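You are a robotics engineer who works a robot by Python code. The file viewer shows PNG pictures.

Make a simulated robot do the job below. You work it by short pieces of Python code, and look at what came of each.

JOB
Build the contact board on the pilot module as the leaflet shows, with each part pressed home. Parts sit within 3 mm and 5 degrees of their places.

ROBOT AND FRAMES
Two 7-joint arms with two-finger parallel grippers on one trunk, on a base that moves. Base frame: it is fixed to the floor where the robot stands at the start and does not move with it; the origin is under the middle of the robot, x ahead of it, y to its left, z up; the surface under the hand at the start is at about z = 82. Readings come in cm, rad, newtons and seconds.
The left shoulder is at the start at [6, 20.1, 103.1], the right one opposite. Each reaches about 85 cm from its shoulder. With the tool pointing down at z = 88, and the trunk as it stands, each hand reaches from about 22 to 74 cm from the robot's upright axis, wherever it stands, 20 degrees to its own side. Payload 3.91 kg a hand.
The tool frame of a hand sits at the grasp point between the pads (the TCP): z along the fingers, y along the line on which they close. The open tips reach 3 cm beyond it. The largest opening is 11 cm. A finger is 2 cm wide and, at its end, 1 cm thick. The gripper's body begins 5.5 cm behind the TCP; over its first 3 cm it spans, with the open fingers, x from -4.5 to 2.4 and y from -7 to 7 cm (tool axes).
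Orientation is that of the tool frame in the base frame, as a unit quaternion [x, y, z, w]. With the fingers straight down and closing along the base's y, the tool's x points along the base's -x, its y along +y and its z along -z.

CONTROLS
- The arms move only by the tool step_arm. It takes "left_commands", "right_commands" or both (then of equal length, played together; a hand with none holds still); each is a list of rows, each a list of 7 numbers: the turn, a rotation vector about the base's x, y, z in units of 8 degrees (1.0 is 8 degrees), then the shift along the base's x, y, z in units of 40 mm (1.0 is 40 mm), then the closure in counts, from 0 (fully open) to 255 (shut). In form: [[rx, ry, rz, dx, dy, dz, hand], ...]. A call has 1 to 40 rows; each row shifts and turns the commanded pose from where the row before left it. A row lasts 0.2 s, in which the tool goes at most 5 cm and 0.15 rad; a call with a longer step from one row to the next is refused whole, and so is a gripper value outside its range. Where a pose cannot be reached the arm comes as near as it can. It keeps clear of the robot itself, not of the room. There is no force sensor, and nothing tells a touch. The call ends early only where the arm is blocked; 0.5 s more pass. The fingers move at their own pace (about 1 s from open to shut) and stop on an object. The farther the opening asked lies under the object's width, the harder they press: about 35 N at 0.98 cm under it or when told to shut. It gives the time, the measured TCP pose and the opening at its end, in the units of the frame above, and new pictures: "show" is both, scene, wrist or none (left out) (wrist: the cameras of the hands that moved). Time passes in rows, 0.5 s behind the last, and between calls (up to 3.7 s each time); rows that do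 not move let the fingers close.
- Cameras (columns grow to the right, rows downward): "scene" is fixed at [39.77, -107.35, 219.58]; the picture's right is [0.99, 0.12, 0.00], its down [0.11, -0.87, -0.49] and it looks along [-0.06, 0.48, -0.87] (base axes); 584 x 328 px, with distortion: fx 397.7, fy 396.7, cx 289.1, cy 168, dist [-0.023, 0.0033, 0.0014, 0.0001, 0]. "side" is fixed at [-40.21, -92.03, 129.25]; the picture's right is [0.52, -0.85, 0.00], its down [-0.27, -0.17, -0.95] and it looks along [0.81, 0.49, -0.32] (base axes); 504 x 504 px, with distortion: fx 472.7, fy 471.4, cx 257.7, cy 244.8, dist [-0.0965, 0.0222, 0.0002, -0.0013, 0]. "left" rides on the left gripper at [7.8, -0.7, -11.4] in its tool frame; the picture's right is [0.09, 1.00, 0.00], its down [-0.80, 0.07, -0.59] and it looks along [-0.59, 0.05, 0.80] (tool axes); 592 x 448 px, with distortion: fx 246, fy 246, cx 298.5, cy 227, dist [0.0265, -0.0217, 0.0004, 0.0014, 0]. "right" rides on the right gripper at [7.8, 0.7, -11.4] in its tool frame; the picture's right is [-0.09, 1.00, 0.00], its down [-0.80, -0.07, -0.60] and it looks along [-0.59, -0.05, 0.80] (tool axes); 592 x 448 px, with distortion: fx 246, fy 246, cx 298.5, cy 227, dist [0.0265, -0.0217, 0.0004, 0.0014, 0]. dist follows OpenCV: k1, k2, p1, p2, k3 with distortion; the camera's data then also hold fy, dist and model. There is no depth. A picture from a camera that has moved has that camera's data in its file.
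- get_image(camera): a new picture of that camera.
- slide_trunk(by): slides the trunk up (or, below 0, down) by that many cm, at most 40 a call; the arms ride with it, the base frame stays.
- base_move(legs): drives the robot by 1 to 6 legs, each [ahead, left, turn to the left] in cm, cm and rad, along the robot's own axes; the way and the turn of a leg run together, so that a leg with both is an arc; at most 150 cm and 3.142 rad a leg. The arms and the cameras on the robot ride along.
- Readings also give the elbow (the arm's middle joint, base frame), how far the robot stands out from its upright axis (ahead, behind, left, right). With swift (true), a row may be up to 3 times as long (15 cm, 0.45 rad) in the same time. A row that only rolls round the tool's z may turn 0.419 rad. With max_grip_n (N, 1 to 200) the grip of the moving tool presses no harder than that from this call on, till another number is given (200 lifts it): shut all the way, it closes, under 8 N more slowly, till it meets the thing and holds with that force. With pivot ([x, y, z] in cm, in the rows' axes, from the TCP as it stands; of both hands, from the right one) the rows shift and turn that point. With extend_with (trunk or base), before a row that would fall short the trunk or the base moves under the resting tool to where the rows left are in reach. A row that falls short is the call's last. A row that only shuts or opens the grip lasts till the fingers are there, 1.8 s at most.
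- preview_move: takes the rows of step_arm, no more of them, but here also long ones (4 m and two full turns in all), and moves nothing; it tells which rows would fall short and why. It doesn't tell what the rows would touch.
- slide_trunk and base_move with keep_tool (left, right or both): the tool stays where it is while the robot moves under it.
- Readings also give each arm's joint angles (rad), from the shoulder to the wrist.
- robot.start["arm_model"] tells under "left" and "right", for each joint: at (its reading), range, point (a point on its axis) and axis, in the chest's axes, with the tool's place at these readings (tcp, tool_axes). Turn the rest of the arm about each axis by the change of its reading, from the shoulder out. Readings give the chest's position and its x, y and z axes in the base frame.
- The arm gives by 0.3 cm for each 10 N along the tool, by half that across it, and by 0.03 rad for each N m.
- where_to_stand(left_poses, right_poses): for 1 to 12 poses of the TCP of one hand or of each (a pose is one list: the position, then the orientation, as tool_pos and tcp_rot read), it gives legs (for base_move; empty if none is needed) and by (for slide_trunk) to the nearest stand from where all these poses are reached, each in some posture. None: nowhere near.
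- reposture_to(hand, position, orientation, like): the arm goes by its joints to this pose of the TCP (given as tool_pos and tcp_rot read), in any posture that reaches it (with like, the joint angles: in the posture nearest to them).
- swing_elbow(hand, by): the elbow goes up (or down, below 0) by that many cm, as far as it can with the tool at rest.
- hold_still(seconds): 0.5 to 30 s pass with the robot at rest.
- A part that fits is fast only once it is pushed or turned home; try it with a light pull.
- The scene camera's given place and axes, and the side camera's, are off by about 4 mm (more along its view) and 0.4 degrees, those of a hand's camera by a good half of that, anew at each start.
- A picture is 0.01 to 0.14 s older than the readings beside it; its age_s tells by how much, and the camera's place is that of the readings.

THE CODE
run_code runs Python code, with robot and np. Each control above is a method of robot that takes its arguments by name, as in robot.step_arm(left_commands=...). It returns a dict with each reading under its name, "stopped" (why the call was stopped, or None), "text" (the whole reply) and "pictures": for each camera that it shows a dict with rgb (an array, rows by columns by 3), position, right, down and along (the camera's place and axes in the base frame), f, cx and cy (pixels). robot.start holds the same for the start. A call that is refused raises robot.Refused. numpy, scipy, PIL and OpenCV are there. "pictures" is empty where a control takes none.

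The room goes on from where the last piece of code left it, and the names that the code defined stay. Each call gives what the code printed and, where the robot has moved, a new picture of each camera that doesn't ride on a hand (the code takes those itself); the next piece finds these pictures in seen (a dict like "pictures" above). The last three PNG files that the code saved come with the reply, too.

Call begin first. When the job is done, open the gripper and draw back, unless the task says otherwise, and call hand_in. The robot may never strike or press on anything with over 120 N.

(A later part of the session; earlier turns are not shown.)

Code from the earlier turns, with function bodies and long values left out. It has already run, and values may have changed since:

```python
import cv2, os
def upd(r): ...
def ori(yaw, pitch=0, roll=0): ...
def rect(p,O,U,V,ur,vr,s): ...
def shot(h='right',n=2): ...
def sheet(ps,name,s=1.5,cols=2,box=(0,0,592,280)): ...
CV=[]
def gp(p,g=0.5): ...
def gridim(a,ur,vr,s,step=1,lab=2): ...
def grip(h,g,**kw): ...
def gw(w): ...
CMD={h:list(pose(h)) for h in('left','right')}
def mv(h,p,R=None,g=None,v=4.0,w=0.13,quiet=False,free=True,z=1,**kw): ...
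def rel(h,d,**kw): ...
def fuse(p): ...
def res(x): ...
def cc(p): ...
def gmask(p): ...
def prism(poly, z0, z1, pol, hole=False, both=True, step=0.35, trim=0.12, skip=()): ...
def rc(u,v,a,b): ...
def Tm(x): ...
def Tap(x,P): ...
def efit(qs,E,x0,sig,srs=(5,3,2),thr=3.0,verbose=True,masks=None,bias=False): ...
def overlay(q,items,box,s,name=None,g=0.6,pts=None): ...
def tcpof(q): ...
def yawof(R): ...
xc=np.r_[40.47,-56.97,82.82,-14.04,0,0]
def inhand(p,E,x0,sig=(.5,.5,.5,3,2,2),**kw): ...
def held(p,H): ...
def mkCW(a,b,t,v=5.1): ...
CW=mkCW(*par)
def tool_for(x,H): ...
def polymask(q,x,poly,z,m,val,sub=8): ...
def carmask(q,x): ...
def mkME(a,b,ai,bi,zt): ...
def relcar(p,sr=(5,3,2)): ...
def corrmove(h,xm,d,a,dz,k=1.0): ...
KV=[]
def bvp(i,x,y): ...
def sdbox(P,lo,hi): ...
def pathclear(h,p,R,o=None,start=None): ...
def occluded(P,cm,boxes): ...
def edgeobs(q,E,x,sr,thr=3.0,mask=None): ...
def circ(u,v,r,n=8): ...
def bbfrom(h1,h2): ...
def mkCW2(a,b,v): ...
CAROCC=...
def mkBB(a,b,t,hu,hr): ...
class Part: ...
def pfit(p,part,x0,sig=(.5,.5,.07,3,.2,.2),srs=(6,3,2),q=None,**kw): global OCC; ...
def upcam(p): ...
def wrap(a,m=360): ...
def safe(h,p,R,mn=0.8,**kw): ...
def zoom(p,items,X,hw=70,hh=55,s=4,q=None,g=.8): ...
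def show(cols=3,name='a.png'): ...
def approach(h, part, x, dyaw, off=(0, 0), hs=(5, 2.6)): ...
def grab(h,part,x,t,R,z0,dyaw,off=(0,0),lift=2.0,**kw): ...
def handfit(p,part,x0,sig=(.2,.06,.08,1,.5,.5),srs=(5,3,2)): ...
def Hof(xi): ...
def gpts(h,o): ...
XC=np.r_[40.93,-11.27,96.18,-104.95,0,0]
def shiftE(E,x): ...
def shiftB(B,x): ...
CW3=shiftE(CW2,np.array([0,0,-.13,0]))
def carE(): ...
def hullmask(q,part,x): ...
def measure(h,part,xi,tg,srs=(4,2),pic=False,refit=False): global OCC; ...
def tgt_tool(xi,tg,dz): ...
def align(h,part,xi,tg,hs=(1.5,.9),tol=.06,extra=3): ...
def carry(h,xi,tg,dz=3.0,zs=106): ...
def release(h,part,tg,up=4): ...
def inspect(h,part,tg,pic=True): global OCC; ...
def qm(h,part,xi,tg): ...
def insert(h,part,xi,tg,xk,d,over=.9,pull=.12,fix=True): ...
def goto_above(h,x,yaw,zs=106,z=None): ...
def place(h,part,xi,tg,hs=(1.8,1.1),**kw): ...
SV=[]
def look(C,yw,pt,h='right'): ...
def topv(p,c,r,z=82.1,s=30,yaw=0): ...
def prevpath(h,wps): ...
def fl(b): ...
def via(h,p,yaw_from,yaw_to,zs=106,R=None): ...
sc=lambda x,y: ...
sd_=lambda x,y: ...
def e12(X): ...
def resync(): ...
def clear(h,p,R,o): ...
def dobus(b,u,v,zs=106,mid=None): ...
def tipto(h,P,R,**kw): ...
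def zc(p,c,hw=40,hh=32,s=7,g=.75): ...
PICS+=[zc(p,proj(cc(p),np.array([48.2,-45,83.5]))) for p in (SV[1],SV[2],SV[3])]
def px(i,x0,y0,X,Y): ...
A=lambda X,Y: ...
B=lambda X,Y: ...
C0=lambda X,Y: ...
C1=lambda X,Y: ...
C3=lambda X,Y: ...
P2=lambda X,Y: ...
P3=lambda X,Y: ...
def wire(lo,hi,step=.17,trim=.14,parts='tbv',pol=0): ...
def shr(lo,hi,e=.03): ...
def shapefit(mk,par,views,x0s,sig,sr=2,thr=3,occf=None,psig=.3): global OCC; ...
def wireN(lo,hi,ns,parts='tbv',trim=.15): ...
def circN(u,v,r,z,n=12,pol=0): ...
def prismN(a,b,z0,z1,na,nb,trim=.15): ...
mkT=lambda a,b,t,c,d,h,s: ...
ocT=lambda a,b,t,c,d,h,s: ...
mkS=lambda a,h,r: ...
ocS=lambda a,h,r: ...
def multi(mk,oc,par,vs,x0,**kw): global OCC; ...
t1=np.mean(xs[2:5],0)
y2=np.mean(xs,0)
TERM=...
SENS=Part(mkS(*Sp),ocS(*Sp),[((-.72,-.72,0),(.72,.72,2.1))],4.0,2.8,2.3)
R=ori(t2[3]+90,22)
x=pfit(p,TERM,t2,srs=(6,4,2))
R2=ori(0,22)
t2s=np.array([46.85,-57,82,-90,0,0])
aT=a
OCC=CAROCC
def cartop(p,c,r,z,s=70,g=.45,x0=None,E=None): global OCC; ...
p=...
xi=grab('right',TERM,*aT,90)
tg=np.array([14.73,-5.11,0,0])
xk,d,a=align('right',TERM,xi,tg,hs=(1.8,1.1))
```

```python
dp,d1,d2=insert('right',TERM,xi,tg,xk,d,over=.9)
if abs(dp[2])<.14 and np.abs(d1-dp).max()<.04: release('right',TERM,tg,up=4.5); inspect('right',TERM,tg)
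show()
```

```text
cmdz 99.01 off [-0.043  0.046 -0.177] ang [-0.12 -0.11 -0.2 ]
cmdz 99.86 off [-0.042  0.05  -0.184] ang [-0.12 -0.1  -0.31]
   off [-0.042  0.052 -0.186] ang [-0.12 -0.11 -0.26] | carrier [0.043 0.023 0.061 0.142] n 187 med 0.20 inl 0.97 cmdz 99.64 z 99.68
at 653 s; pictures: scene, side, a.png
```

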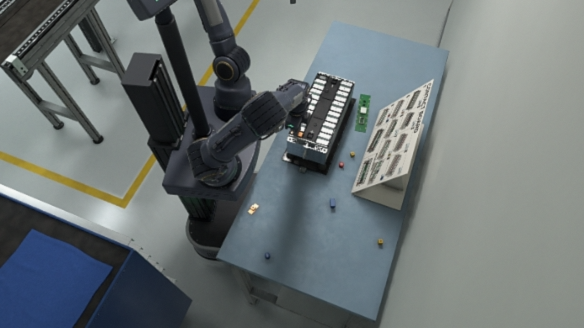

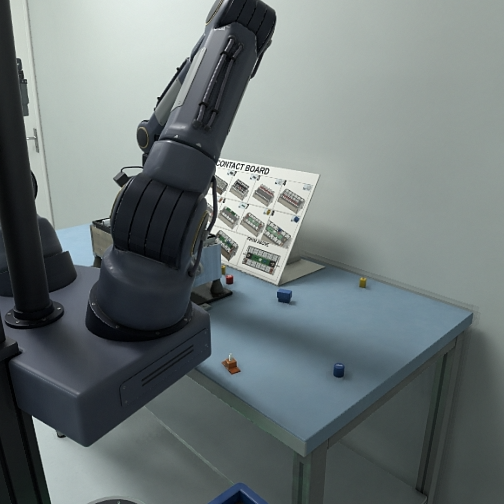

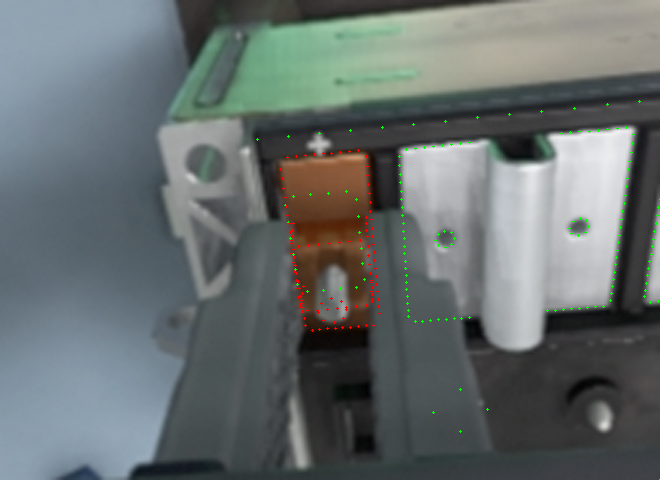

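```python
release('right',TERM,tg,up=4.5); inspect('right',TERM,tg)
y2p=y2.copy(); y2p[3]=7-90
goto_above('right',np.array([52,-54]),7); safe('right',np.r_[y2[:2]-[2,0],94],ori(7),quiet=True)
a=approach('right',SENS,y2p,90,hs=(4,2))
xi=grab('right',SENS,*a,90); show(2)
```

```text
placed off [-0.028 -0.03   0.001] yaw -0.92 n 100 inl 0.57
fit [ 65.838 -58.144  82.    -82.839  -0.017  -0.033  -0.   ] n 80 med px 0.18 in 0.88
   tcp in part [-0.1    0.041  7.974] dyaw -0.27
fit [ 65.789 -58.126  81.976 -83.572   0.014  -0.037  -0.   ] n 80 med px 0.15 in 0.90
   tcp in part [-0.023  0.084  6.026] dyaw 1.00
   at [ 65.81 -58.04  86.06] cmd [ 65.762 -58.223  86.   ]
   grip 1.29
   open 1.29
fit [  0.054  -0.024  -3.969 -90.034  -0.593   0.058   0.   ] n 25 med px 0.35 in 0.64
at 667 s; pictures: scene, side, a.png
```

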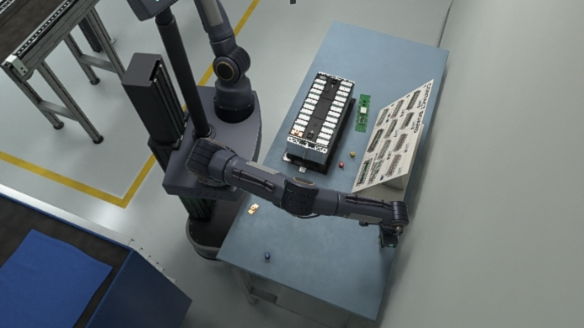

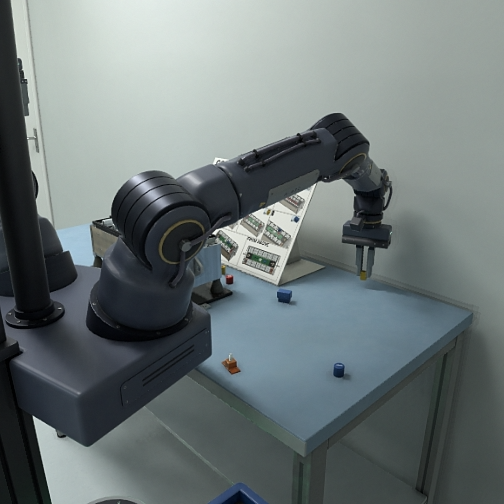

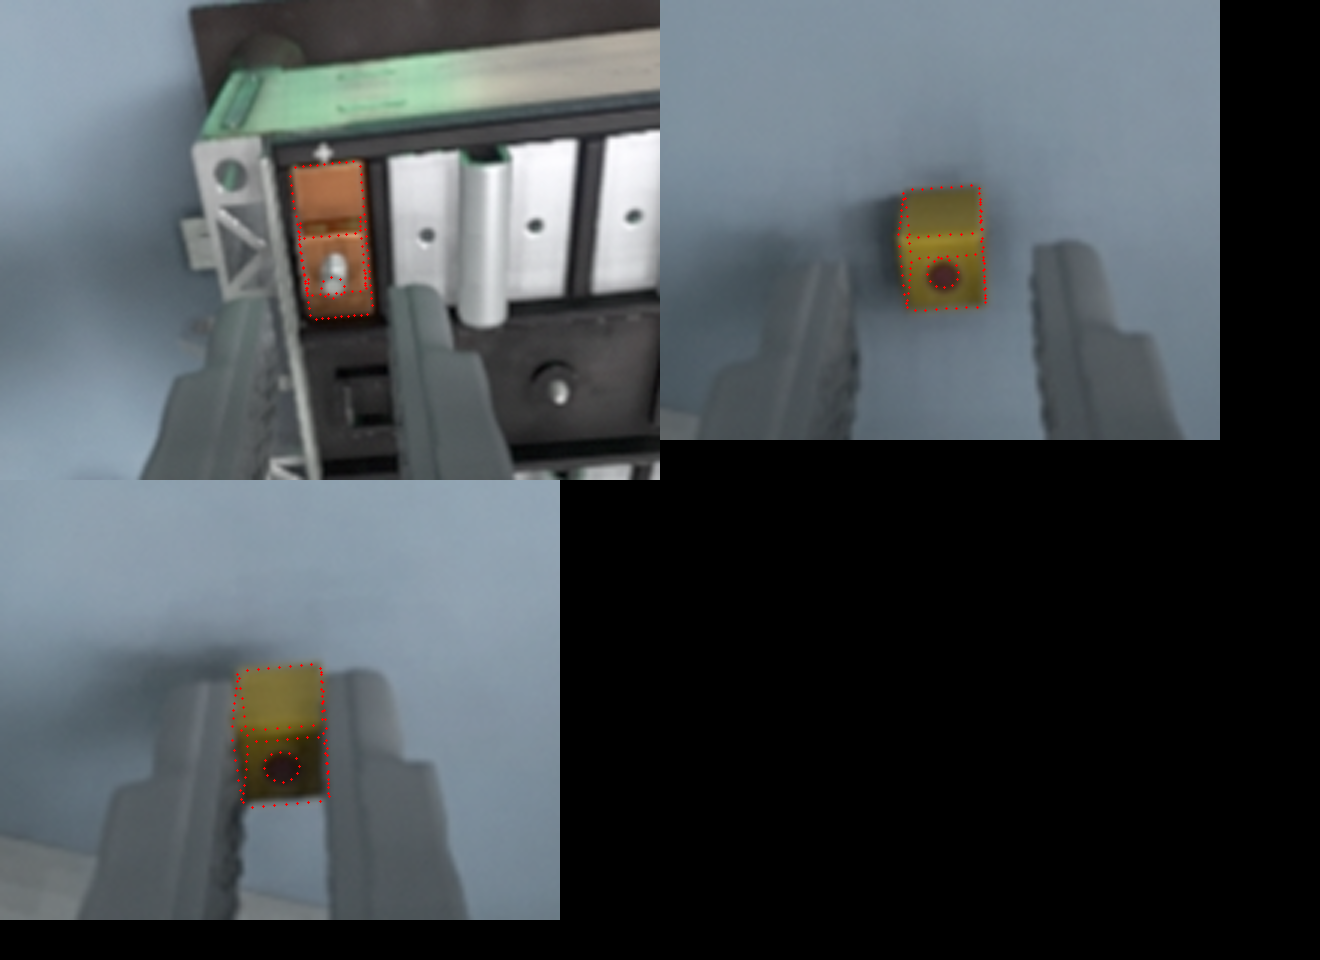

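```python
safe('right',[56,-57,89],ori(0),v=2,free=False,quiet=True); safe('right',[40,-56,88],ori(-15),v=3,quiet=True); safe('right',[40,-56,85.9],ori(-15),v=.5,free=False)
grip('right',gw(2.8)); rel('right',[0,0,5],v=1.5,quiet=True)
p=shot(); y2s=pfit(p,SENS,[40,-56,82,-105,0,0]); PICS.append(zoom(p,[(SENS.E,y2s,(255,0,0))],y2s[:3]))
safe('right',[38,-56,116],ori(-15),quiet=True)
r=upd(robot.base_move(legs=[[-0.5,28,0]])); print(r['stopped'],r['robot x, y, heading'],r['right_tool_pos']); resync(); show()
```

```text
right at [ 39.98 -55.97  86.09] err [-0.02  0.03  0.19] rot err [-0.06 -0.45  0.18] open 1.29
fit [  39.988  -56.008   81.984 -103.76     0.018   -0.106   -0.   ] n 80 med px 0.15 in 0.94
None [0.06, 0.48, -0.005] [37.59, -27.74, 116.07]
at 679 s; pictures: scene, side, a.png
```

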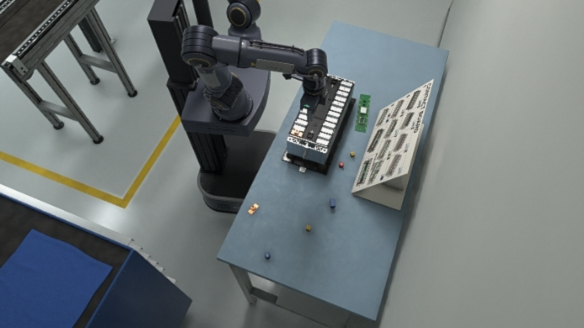

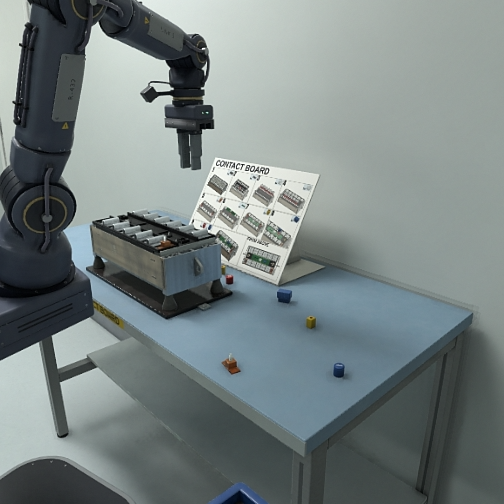

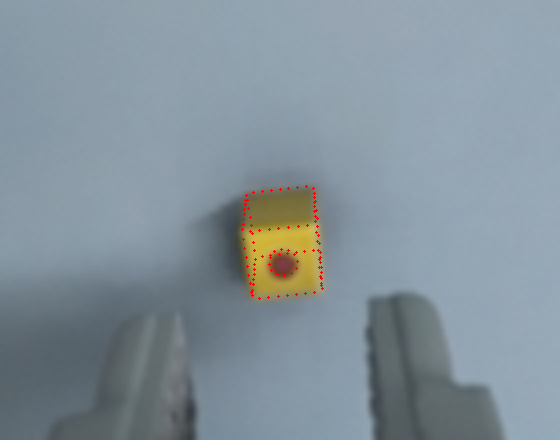

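```python
safe('right',[32,-42,106],ori(20),quiet=True)
safe('right',np.r_[t1[:2],100],ori(t1[3]+90),quiet=True)
a=approach('right',TERM,t1,90,hs=(5,3.0)); xi=grab('right',TERM,*a,90)
safe('right',np.r_[t1[:2],106],CMD['right'][1],quiet=True,z=0); safe('right',[34,-35,106],ori(20),quiet=True,z=0)
tg=np.array([-14.73,-5.11,0,0]); carry('right',xi,tg)
xk,d,a=align('right',TERM,xi,tg,hs=(1.8,1.1))
if max(abs(d[:2]))<.1:
    dp,d1,d2=insert('right',TERM,xi,tg,xk,d,over=1.0)
    if -.25<dp[2]<.08 and np.abs(d1-dp).max()<.04: release('right',TERM,tg,up=4.5); inspect('right',TERM,tg)
PICS[:]=PICS[1:]; show(2)
```

```text
fit [ 18.993 -50.133  81.867 -29.176  -0.072  -0.048  -0.   ] n 103 med px 0.41 in 0.72
   tcp in part [-0.016 -0.521  8.77 ] dyaw -1.10
fit [ 18.976 -50.113  81.841 -29.524  -0.091  -0.063  -0.   ] n 103 med px 0.35 in 0.74
   tcp in part [-0.079  0.043  6.832] dyaw 0.17
   at [ 19.03 -49.93  85.53] cmd [ 19.056 -49.921  85.6  ]
   grip 1.49
   open 1.49
fit [ -0.103  -0.006  -3.683 -89.508   0.12   -0.107  -0.   ] n 41 med px 0.22 in 0.73
   in hand [ -0.103  -0.016  -3.654 -89.439   0.522  -0.302] n 37 inl 0.68
   off [ 0.168 -0.118  2.873] ang [ 0.05 -0.03 -0.25] | carrier [ 0.091 -0.029  0.133  0.016] n 221 med 0.18 inl 0.95 cmdz 102.86 z 102.87
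   off [-0.148 -0.008  1.771] ang [ 0.08 -0.09 -0.22] | carrier [ 0.112 -0.019  0.116 -0.038] n 192 med 0.19 inl 0.96 cmdz 101.78 z 101.69
   off [0.036 0.035 1.117] ang [-0.48 -0.04  0.14] | carrier [ 0.033 -0.075  0.025 -0.068] n 181 med 0.20 inl 0.98 cmdz 101.11 z 101.05
cmdz 99.00 off [-0.017  0.065 -0.339] ang [-0.39 -0.13  0.17]
cmdz 99.78 off [-0.019  0.056 -0.261] ang [-0.4 -0.   0.4]
   off [ 0.018  0.115 -0.297] ang [-0.4  -0.06  0.22] | carrier [0.072 0.054 0.103 0.035] n 167 med 0.21 inl 0.96 cmdz 99.56 z 99.73
at 708 s; pictures: scene, side, a.png
```

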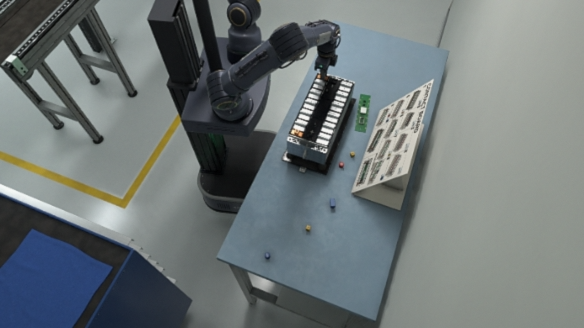

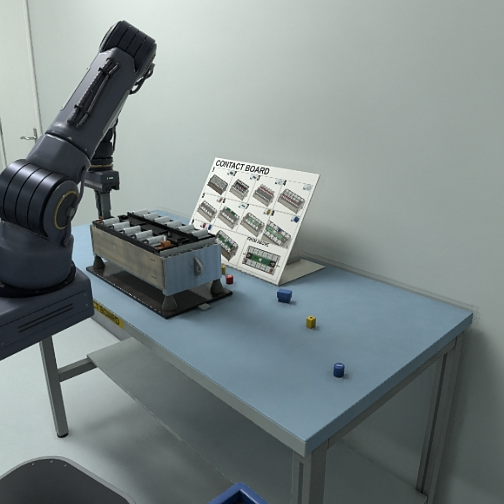

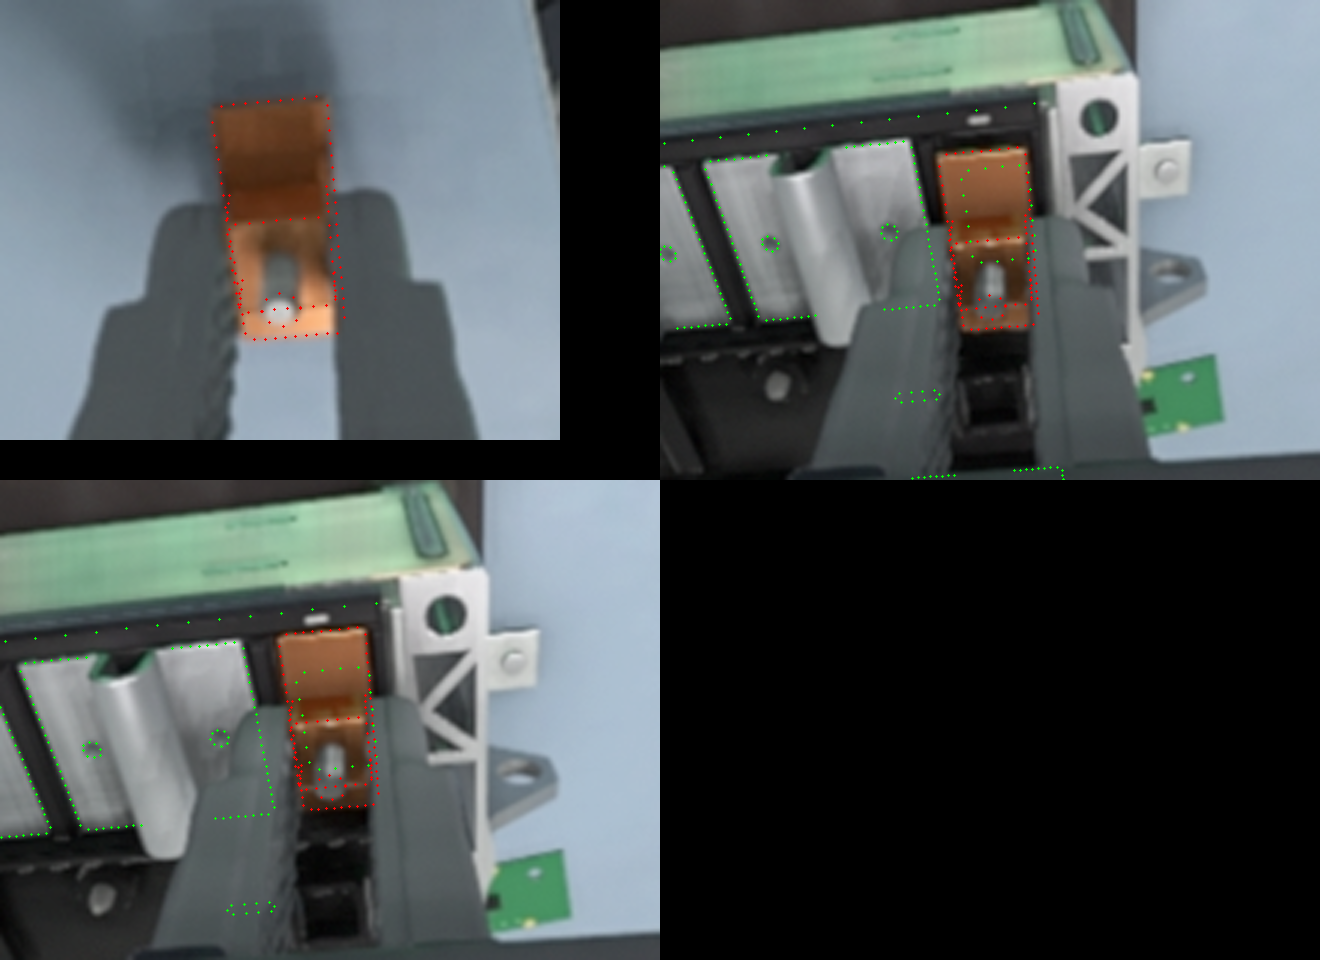

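```python
def presstest(h,part,xi,tg,z0,over=1.0,pulls=(.06,.13)):
    c=CMD[h][0].copy(); out=[]
    for z in [z0-over]+[z0+q for q in pulls]+[z0-over*.7,z0-.1]:
        c[2]=z; mv(h,c,v=.25,free=False,quiet=True,z=2); xk,d,a=qm(h,part,xi,tg); out.append(d)
    return np.array(out)
grip('right',gw(2.4))
c=CMD['right'][0].copy(); c[2]=96.18+3.88; mv('right',c,v=.5,quiet=True,free=False)
print(grip('right',255)); p=shot(); z0=CMD['right'][0][2]; xi=handfit(p,TERM,[xi[0],0,-3.88,-90,0,0])
o=presstest('right',TERM,xi,tg,z0); show()
```

```text
1.5
fit [ -0.062   0.001  -3.952 -89.715   0.309  -0.026  -0.   ] n 42 med px 0.22 in 0.90
cmdz 99.06 off [ 0.014  0.092 -0.212] ang [-0.61  0.2   0.32]
cmdz 100.12 off [-0.048  0.049 -0.032] ang [-0.46 -0.05  0.23]
cmdz 100.19 off [-0.049  0.051 -0.024] ang [-0.48 -0.03  0.15]
cmdz 99.36 off [-0.047  0.043 -0.247] ang [-0.44  0.1   0.28]
cmdz 99.96 off [-0.031  0.025 -0.236] ang [-0.6   0.25  0.29]
at 720 s; pictures: scene, side, a.png
```

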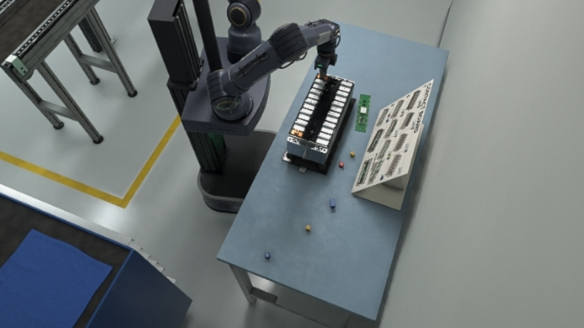

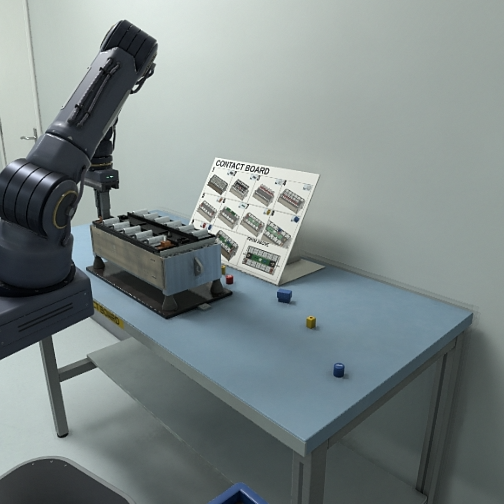

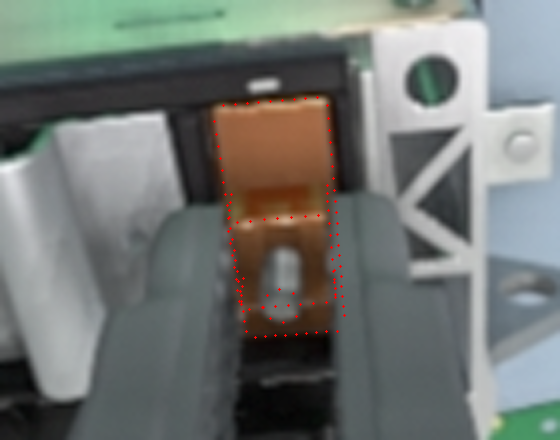

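```python
c=CMD['right'][0].copy()
for z in [99.0,99.9,99.96,100.0,100.04,100.08,100.12,100.16,100.2,100.25,100.5,100.3,100.2,100.1,100.0,99.9,99.8,99.6,99.3]:
    c[2]=z; mv('right',c,v=.25,free=False,quiet=True,z=2); xk,d,a=qm('right',TERM,xi,tg)
```

```text
cmdz 99.00 off [-0.048  0.034 -0.27 ] ang [-0.46  0.1   0.31]
cmdz 99.90 off [-0.044  0.034 -0.234] ang [-0.46  0.01  0.22]
cmdz 99.96 off [-0.046  0.031 -0.223] ang [-0.45  0.03  0.24]
cmdz 100.00 off [-0.05   0.04  -0.214] ang [-0.45 -0.02  0.11]
cmdz 100.04 off [-0.05   0.035 -0.203] ang [-0.48  0.06  0.22]
cmdz 100.08 off [-0.047  0.031 -0.134] ang [-0.46  0.02  0.24]
cmdz 100.12 off [-0.046  0.132 -0.11 ] ang [-0.51  0.15  0.19]
cmdz 100.16 off [-0.008  0.076  0.008] ang [-0.59  0.23  0.21]
cmdz 100.20 off [-0.003  0.077 -0.001] ang [-0.58  0.21  0.19]
cmdz 100.25 off [-0.004  0.079 -0.002] ang [-0.6  0.2  0.2]
cmdz 100.50 off [-0.04   0.12   0.243] ang [-0.62  0.18  0.16]
cmdz 100.30 off [-0.035  0.136  0.062] ang [-0.57  0.19  0.17]
cmdz 100.20 off [-0.038  0.084 -0.109] ang [-0.56  0.22  0.16]
cmdz 100.10 off [-0.039  0.086 -0.099] ang [-0.58  0.23  0.17]
cmdz 100.00 off [-0.048  0.071 -0.213] ang [-0.48  0.07  0.13]
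cmdz 99.90 off [-0.041  0.076 -0.225] ang [-0.53  0.22  0.23]
cmdz 99.80 off [-0.045  0.073 -0.218] ang [-0.51  0.15  0.27]
cmdz 99.60 off [-0.053  0.064 -0.206] ang [-0.45  0.23  0.25]
cmdz 99.30 off [-0.057  0.061 -0.221] ang [-0.49  0.27  0.35]
at 744 s; pictures: scene, side
```

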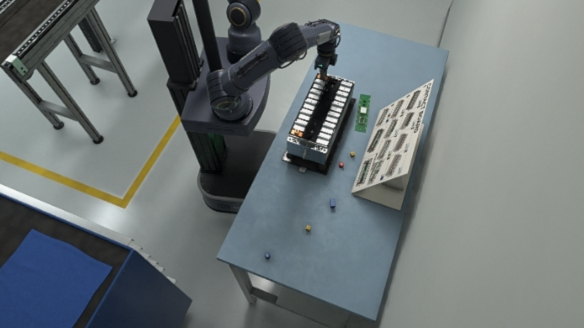

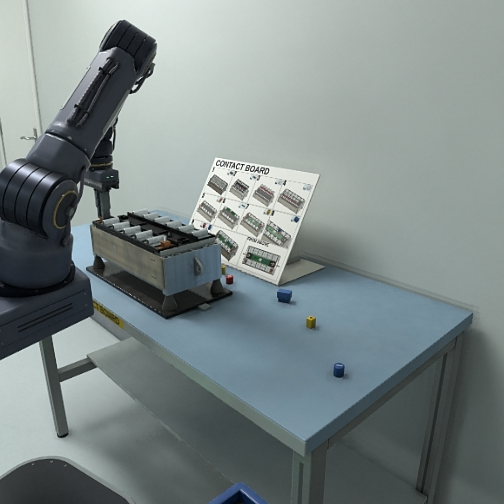

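```python
c=CMD['right'][0].copy(); c[2]=100.12; mv('right',c,v=.3,free=False,quiet=True); qm('right',TERM,xi,tg)
for du,dv in[(.3,0),(.15,0),(-.15,0),(-.3,0),(0,0),(0,.3),(0,-.35),(0,0)]:
    mv('right',c+Tm(XC).apply([du,dv,0]),v=.2,free=False,quiet=True,z=2); print(du,dv,end=' '); xk,d,a=qm('right',TERM,xi,tg)
```

```text
cmdz 100.12 off [-0.056  0.051 -0.189] ang [-0.46  0.12  0.2 ]
0.3 0 cmdz 100.12 off [ 0.061  0.04  -0.058] ang [-0.46  0.49  0.03]
0.15 0 cmdz 100.12 off [-0.008  0.055 -0.065] ang [-0.57  0.22  0.19]
-0.15 0 cmdz 100.12 off [-0.059  0.069 -0.107] ang [-0.4  -0.09  0.03]
-0.3 0 cmdz 100.12 off [-0.061  0.073 -0.127] ang [-0.37 -0.31  0.14]
0 0 cmdz 100.12 off [-0.048  0.067 -0.147] ang [-0.48  0.02  0.12]
0 0.3 cmdz 100.12 off [-0.057  0.162 -0.109] ang [-0.42  0.15 -0.04]
0 -0.35 cmdz 100.12 off [-0.043  0.011 -0.088] ang [-0.5   0.2   0.86]
0 0 cmdz 100.12 off [-0.049  0.02  -0.09 ] ang [-0.49  0.09  0.27]
at 756 s; pictures: scene, side
```

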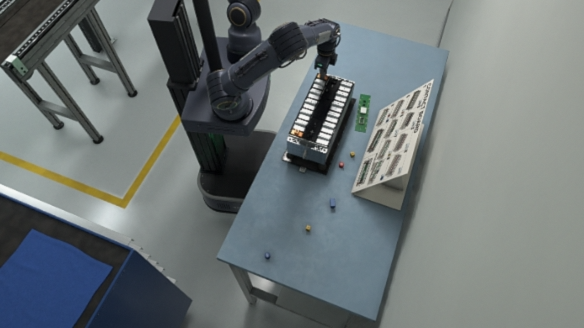

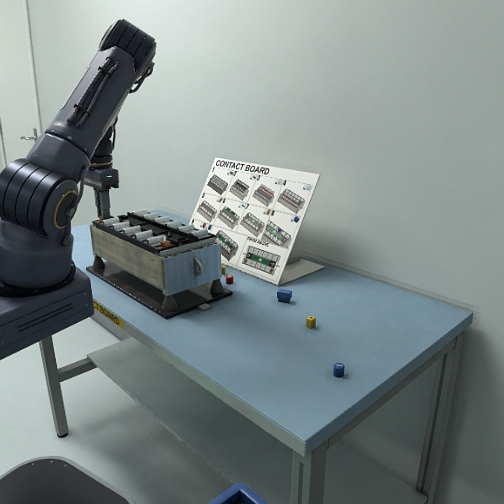

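```python
mv('right',c+Tm(XC).apply([.16,.05,0]),v=.2,free=False,quiet=True,z=2); xk,d,a=qm('right',TERM,xi,tg)
c=CMD['right'][0].copy()
for z in [99.5,99.0,99.9,100.02,100.08,100.13]:
    c[2]=z; mv('right',c,v=.2,free=False,quiet=True,z=2); xk,d,a=qm('right',TERM,xi,tg)
```

```text
cmdz 100.12 off [ 0.044  0.096 -0.091] ang [-0.63  0.19  0.2 ]
cmdz 99.50 off [ 0.05   0.076 -0.238] ang [-0.61  0.31  0.28]
cmdz 99.00 off [ 0.019  0.081 -0.244] ang [-0.59  0.4   0.33]
cmdz 99.90 off [ 0.01   0.104 -0.237] ang [-0.63  0.26  0.24]
cmdz 100.02 off [ 0.013  0.114 -0.226] ang [-0.6   0.24  0.29]
cmdz 100.08 off [ 0.013  0.145 -0.199] ang [-0.6   0.23  0.18]
cmdz 100.13 off [ 0.012  0.143 -0.197] ang [-0.6   0.24  0.19]
at 767 s; pictures: scene, side
```

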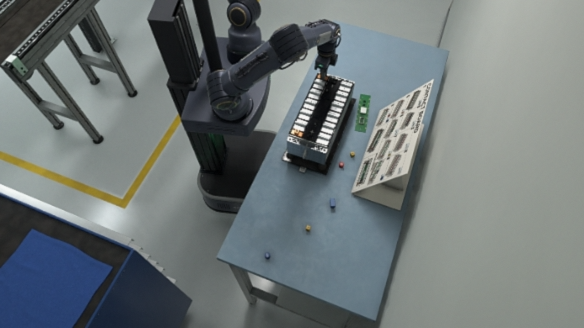

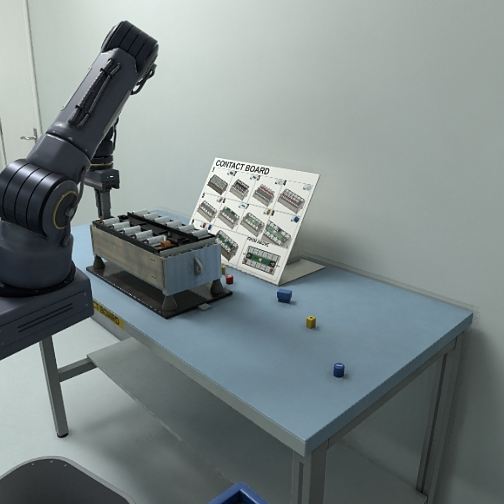

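```python
def shiftpx(p0,p1,mask):
    a=cv2.GaussianBlur(cv2.cvtColor(p0['rgb'],cv2.COLOR_RGB2GRAY),(0,0),1).astype('f4'); b=cv2.GaussianBlur(cv2.cvtColor(p1['rgb'],cv2.COLOR_RGB2GRAY),(0,0),1).astype('f4')
    pts=cv2.goodFeaturesToTrack(a,60,.03,6,mask=mask)
    q,st,_=cv2.calcOpticalFlowPyrLK(a.astype('u1'),b.astype('u1'),pts,None,winSize=(13,13),maxLevel=1)
    d=(q-pts).reshape(-1,2)[st.ravel()==1]; return np.median(np.linalg.norm(d,axis=1))
def carpix(p,part,xi):
    q=cc(p); m=np.zeros((448,592),'u1')
    for u in np.arange(-17,18,2): polymask(q,XC,rc(u,0,1.01,7.6),0,m,1)
    m[cv2.dilate(hullmask(q,part,held(p,Hof(xi))),np.ones((15,15),'u1'))>0]=0; return m
def pulltest(h,part,xi,zs,zref):
    c=CMD[h][0].copy(); c[2]=zref; mv(h,c,v=.25,free=False,quiet=True,z=2); p0=shot(h); m=carpix(p0,part,xi); out=[]
    for z in zs:
        c[2]=z; mv(h,c,v=.2,free=False,quiet=True,z=1); p=shot(h); out.append(shiftpx(p0,p,m))
    print('   pull',' '.join('%.2f:%.2fpx'%(z,s) for z,s in zip(zs,out))); return out
pulltest('right',TERM,xi,[99.9,100.0,100.06,100.12,100.18,100.24,100.3],99.1)
pulltest('right',TERM,xi,[99.9,100.0,100.06,100.12,100.18,100.24,100.3],99.1)
```

```text
pull 99.90:0.71px 100.00:1.00px 100.06:1.79px 100.12:1.56px 100.18:1.64px 100.24:2.86px 100.30:3.07px
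   pull 99.90:0.50px 100.00:0.57px 100.06:0.61px 100.12:1.14px 100.18:2.68px 100.24:2.26px 100.30:2.36px
at 786 s; pictures: scene, side
```

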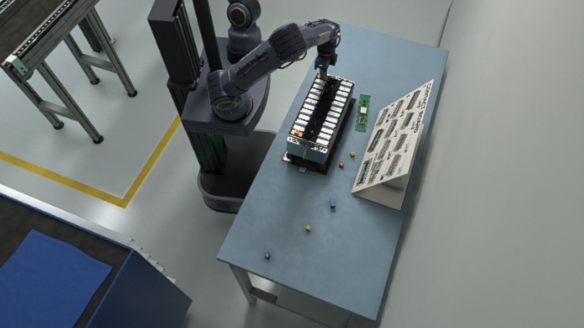

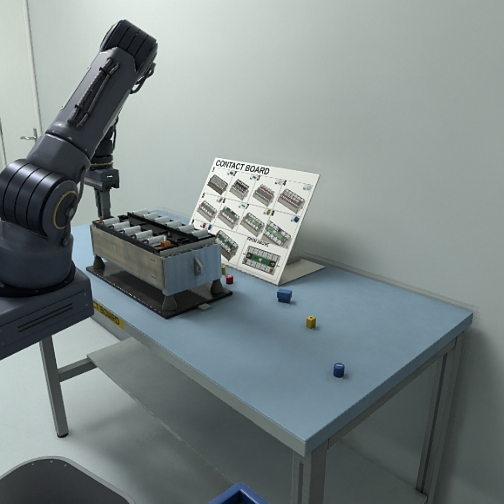

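```python
rel('right',[0,0,2.8],v=.7,free=False,quiet=True)
x2=handfit(shot(),TERM,xi)
tg2=tg+[0,.085,0,0]
xk,d,a=align('right',TERM,xi,tg2,hs=(1.5,.6),tol=.045,extra=4)
c=CMD['right'][0].copy()
for z in(100.4,100.2,100.05,99.8,99.5,99.0):
    c[2]=z; mv('right',c,v=.2,free=False,quiet=True,z=2); xk,d,a=qm('right',TERM,xi,tg)
pulltest('right',TERM,xi,[99.9,100.0,100.06,100.12],99.0); show()
```

```text
fit [ -0.038  -0.018  -3.988 -89.435   0.535  -0.042  -0.   ] n 40 med px 0.22 in 0.75
   in hand [ -0.044  -0.022  -3.976 -89.565   0.54   -0.076] n 40 inl 0.75
   off [ 0.109 -0.062  2.826] ang [-0.63  0.28  0.24] | carrier [ 0.045 -0.064  0.132  0.022] n 224 med 0.19 inl 0.96 cmdz 103.10 z 103.03
   off [0.003 0.052 1.521] ang [-0.15  0.09  0.16] | carrier [ 0.021 -0.166  0.094  0.03 ] n 194 med 0.20 inl 0.97 cmdz 101.77 z 101.77
   off [-0.033 -0.043  0.577] ang [-0.1   0.1   0.11] | carrier [ 0.025 -0.105  0.11   0.04 ] n 178 med 0.18 inl 0.97 cmdz 100.85 z 100.83
cmdz 100.40 off [-0.063  0.107  0.205] ang [-0.05 -0.03  0.14]
cmdz 100.20 off [-0.061  0.127 -0.069] ang [-0.08  0.1   0.11]
cmdz 100.05 off [ 0.012  0.096 -0.223] ang [-0.12  0.14  0.2 ]
cmdz 99.80 off [ 0.013  0.097 -0.223] ang [-0.11  0.17  0.19]
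cmdz 99.50 off [ 0.016  0.1   -0.234] ang [-0.11  0.16  0.19]
cmdz 99.00 off [ 0.011  0.095 -0.22 ] ang [-0.13  0.13  0.34]
   pull 99.90:0.11px 100.00:0.21px 100.06:0.18px 100.12:0.12px
at 805 s; pictures: scene, side, a.png
```

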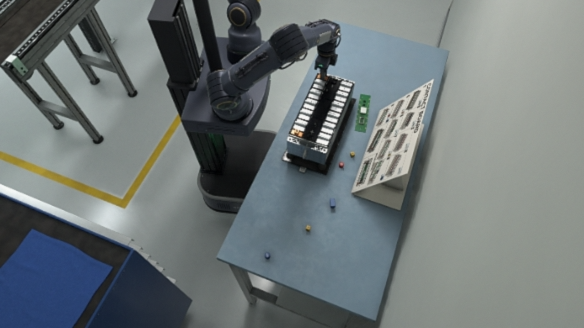

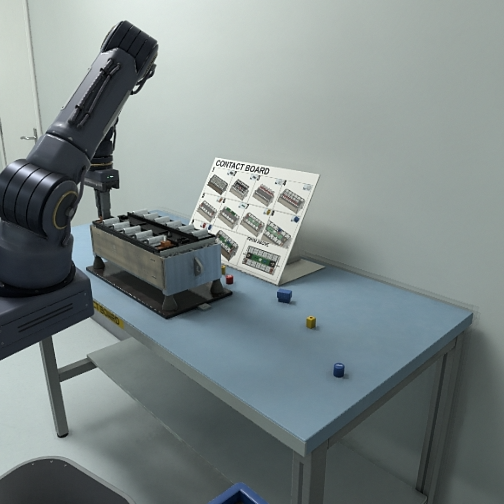

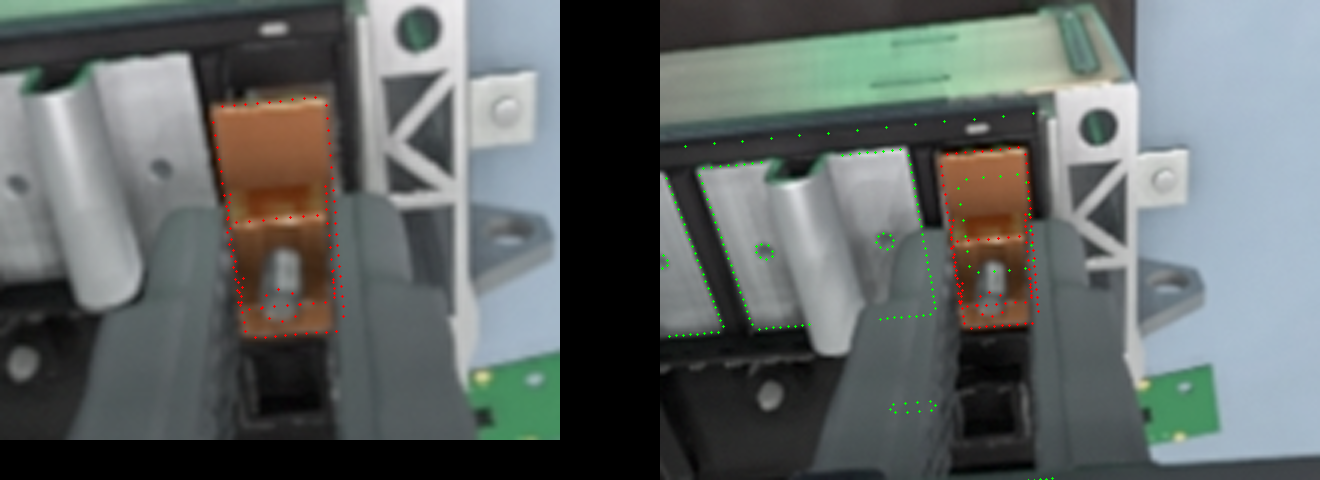

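```python
c[2]=99.9; mv('right',c,v=.2,free=False,quiet=True,z=2); xk,d,a=qm('right',TERM,xi,tg)
release('right',TERM,tg,up=4.5); inspect('right',TERM,tg)
rel('right',[0,0,3],g=0,quiet=True)
SV.clear()
look([44,-1,112],-15,-15); look([40,-18,112],-15,-15)
safe('right',[48,-5,108],ori(-50),quiet=True)
look([58,8,108],-95,0); look([57,-2,107],-95,-10)
PICS[:]=PICS[-1:]; show(); sheet([gp(p,.7) for p in SV],'b.png',1.6,2)
```

```text
cmdz 99.90 off [ 0.01   0.089 -0.215] ang [-0.09  0.16  0.11]
   placed off [ 0.014  0.003 -0.041] yaw -0.15 n 101 inl 0.60
Traceback (most recent call last):
  File "code76", line 6, in <module>
    look([44,-1,112],-15,-15); look([40,-18,112],-15,-15)
    ~~~~^^^^^^^^^^^^^^^^^^^^^
  File "code43", line 6, in look
    R=ori(yw,pt); safe(h,np.array(C)-R.apply(MT[h][0]),R,quiet=True); p=shot(h); SV.append(p); return p
                  ~~~~^^^^^^^^^^^^^^^^^^^^^^^^^^^^^^^^^^^^^^^^^^^^^^
  File "code30", line 30, in safe
    if c.min()<mn: raise Exception('clearance %s'%c)
                   ^^^^^^^^^^^^^^^^^^^^^^^^^^^^^^^^^
Exception: clearance [-1.9 19.1 26.9]
at 811 s; pictures: scene, side
```

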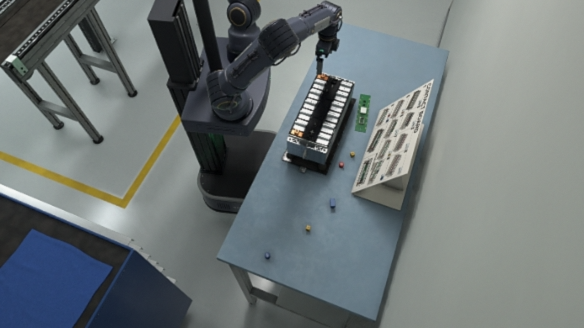

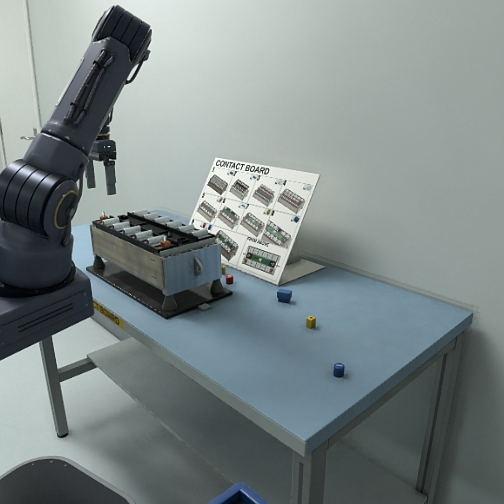

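```python
SV.clear()
look([42,0,116.5],-15,-10); look([38,-20,116.5],-15,-10)
look([42,3,116],-105,-3); look([38.5,-15,116],-105,-3)
safe('right',[55,-3,107],ori(-95),quiet=True)
look([59,9,113],-95,-5); look([57.5,-1,112],-95,-12)
PICS[:]=PICS[-1:]; show(); sheet([gp(p,.7) for p in SV],'b.png',1.6,2)
```

```text
Traceback (most recent call last):
  File "code77", line 6, in <module>
    look([59,9,113],-95,-5); look([57.5,-1,112],-95,-12)
    ~~~~^^^^^^^^^^^^^^^^^^^
  File "code43", line 6, in look
    R=ori(yw,pt); safe(h,np.array(C)-R.apply(MT[h][0]),R,quiet=True); p=shot(h); SV.append(p); return p
                  ~~~~^^^^^^^^^^^^^^^^^^^^^^^^^^^^^^^^^^^^^^^^^^^^^^
  File "code30", line 30, in safe
    if c.min()<mn: raise Exception('clearance %s'%c)
                   ^^^^^^^^^^^^^^^^^^^^^^^^^^^^^^^^^
Exception: clearance [-0.9  9.  24.3]
at 823 s; pictures: scene, side
```

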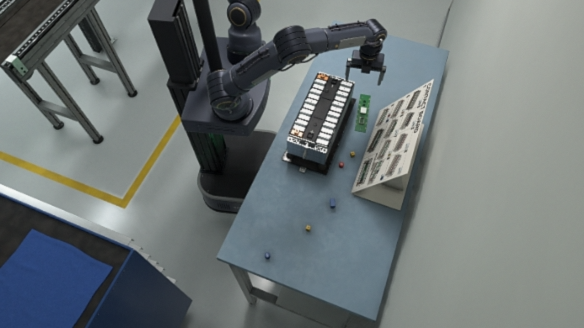

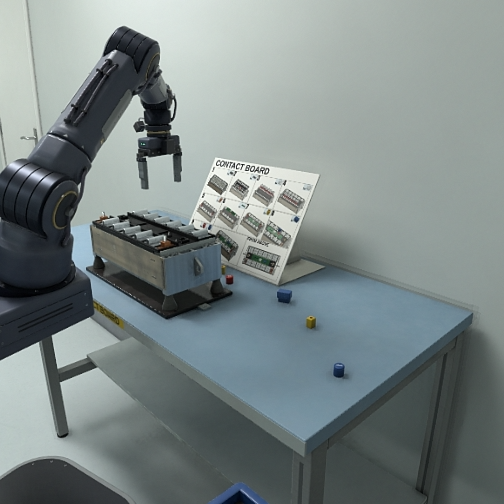

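```python
grip('right',gw(4.2))
look([60,12,109],-95,0); look([59,3,107],-95,-8); look([59.5,0,108],-95,-20)
PICS[:]=PICS[-1:]; show(); sheet([gp(p,.7) for p in SV[:4]],'b.png',1.5,2); sheet([gp(p,.8) for p in SV[4:]],'c.png',2.2,3,box=(160,0,430,280))
```

```text
Traceback (most recent call last):
  File "code78", line 3, in <module>
    look([60,12,109],-95,0); look([59,3,107],-95,-8); look([59.5,0,108],-95,-20)
                             ~~~~^^^^^^^^^^^^^^^^^^^
  File "code43", line 6, in look
    R=ori(yw,pt); safe(h,np.array(C)-R.apply(MT[h][0]),R,quiet=True); p=shot(h); SV.append(p); return p
                  ~~~~^^^^^^^^^^^^^^^^^^^^^^^^^^^^^^^^^^^^^^^^^^^^^^
  File "code30", line 30, in safe
    if c.min()<mn: raise Exception('clearance %s'%c)
                   ^^^^^^^^^^^^^^^^^^^^^^^^^^^^^^^^^
Exception: clearance [ 0.6  7.4 22.8]
at 826 s; pictures: scene, side
```

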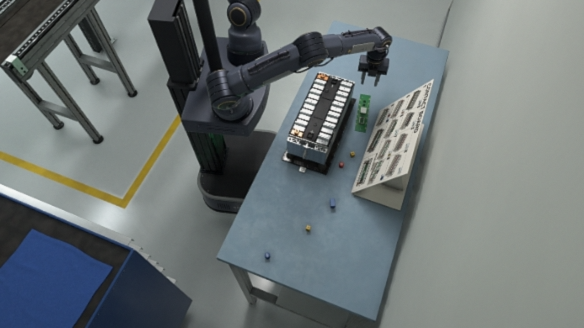

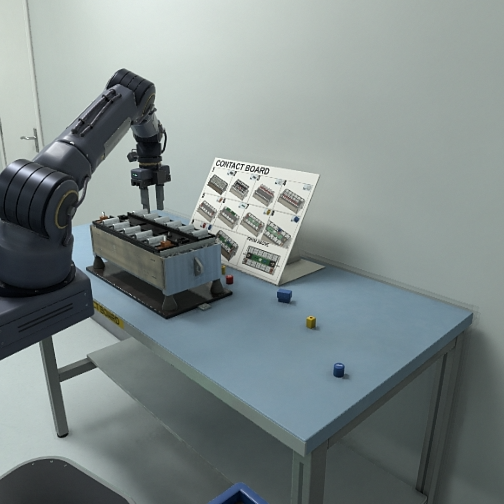

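```python
look([60,3,109],-100,-8); look([59,-2,111],-100,-22)
PICS[:]=PICS[-1:]; show(); sheet([gp(p,.7) for p in SV[:4]],'b.png',1.5,2); sheet([gp(p,.8) for p in SV[4:]],'c.png',2.2,3,box=(160,0,430,280))
```

```text
at 829 s; pictures: scene, side, a.png, b.png, c.png
```

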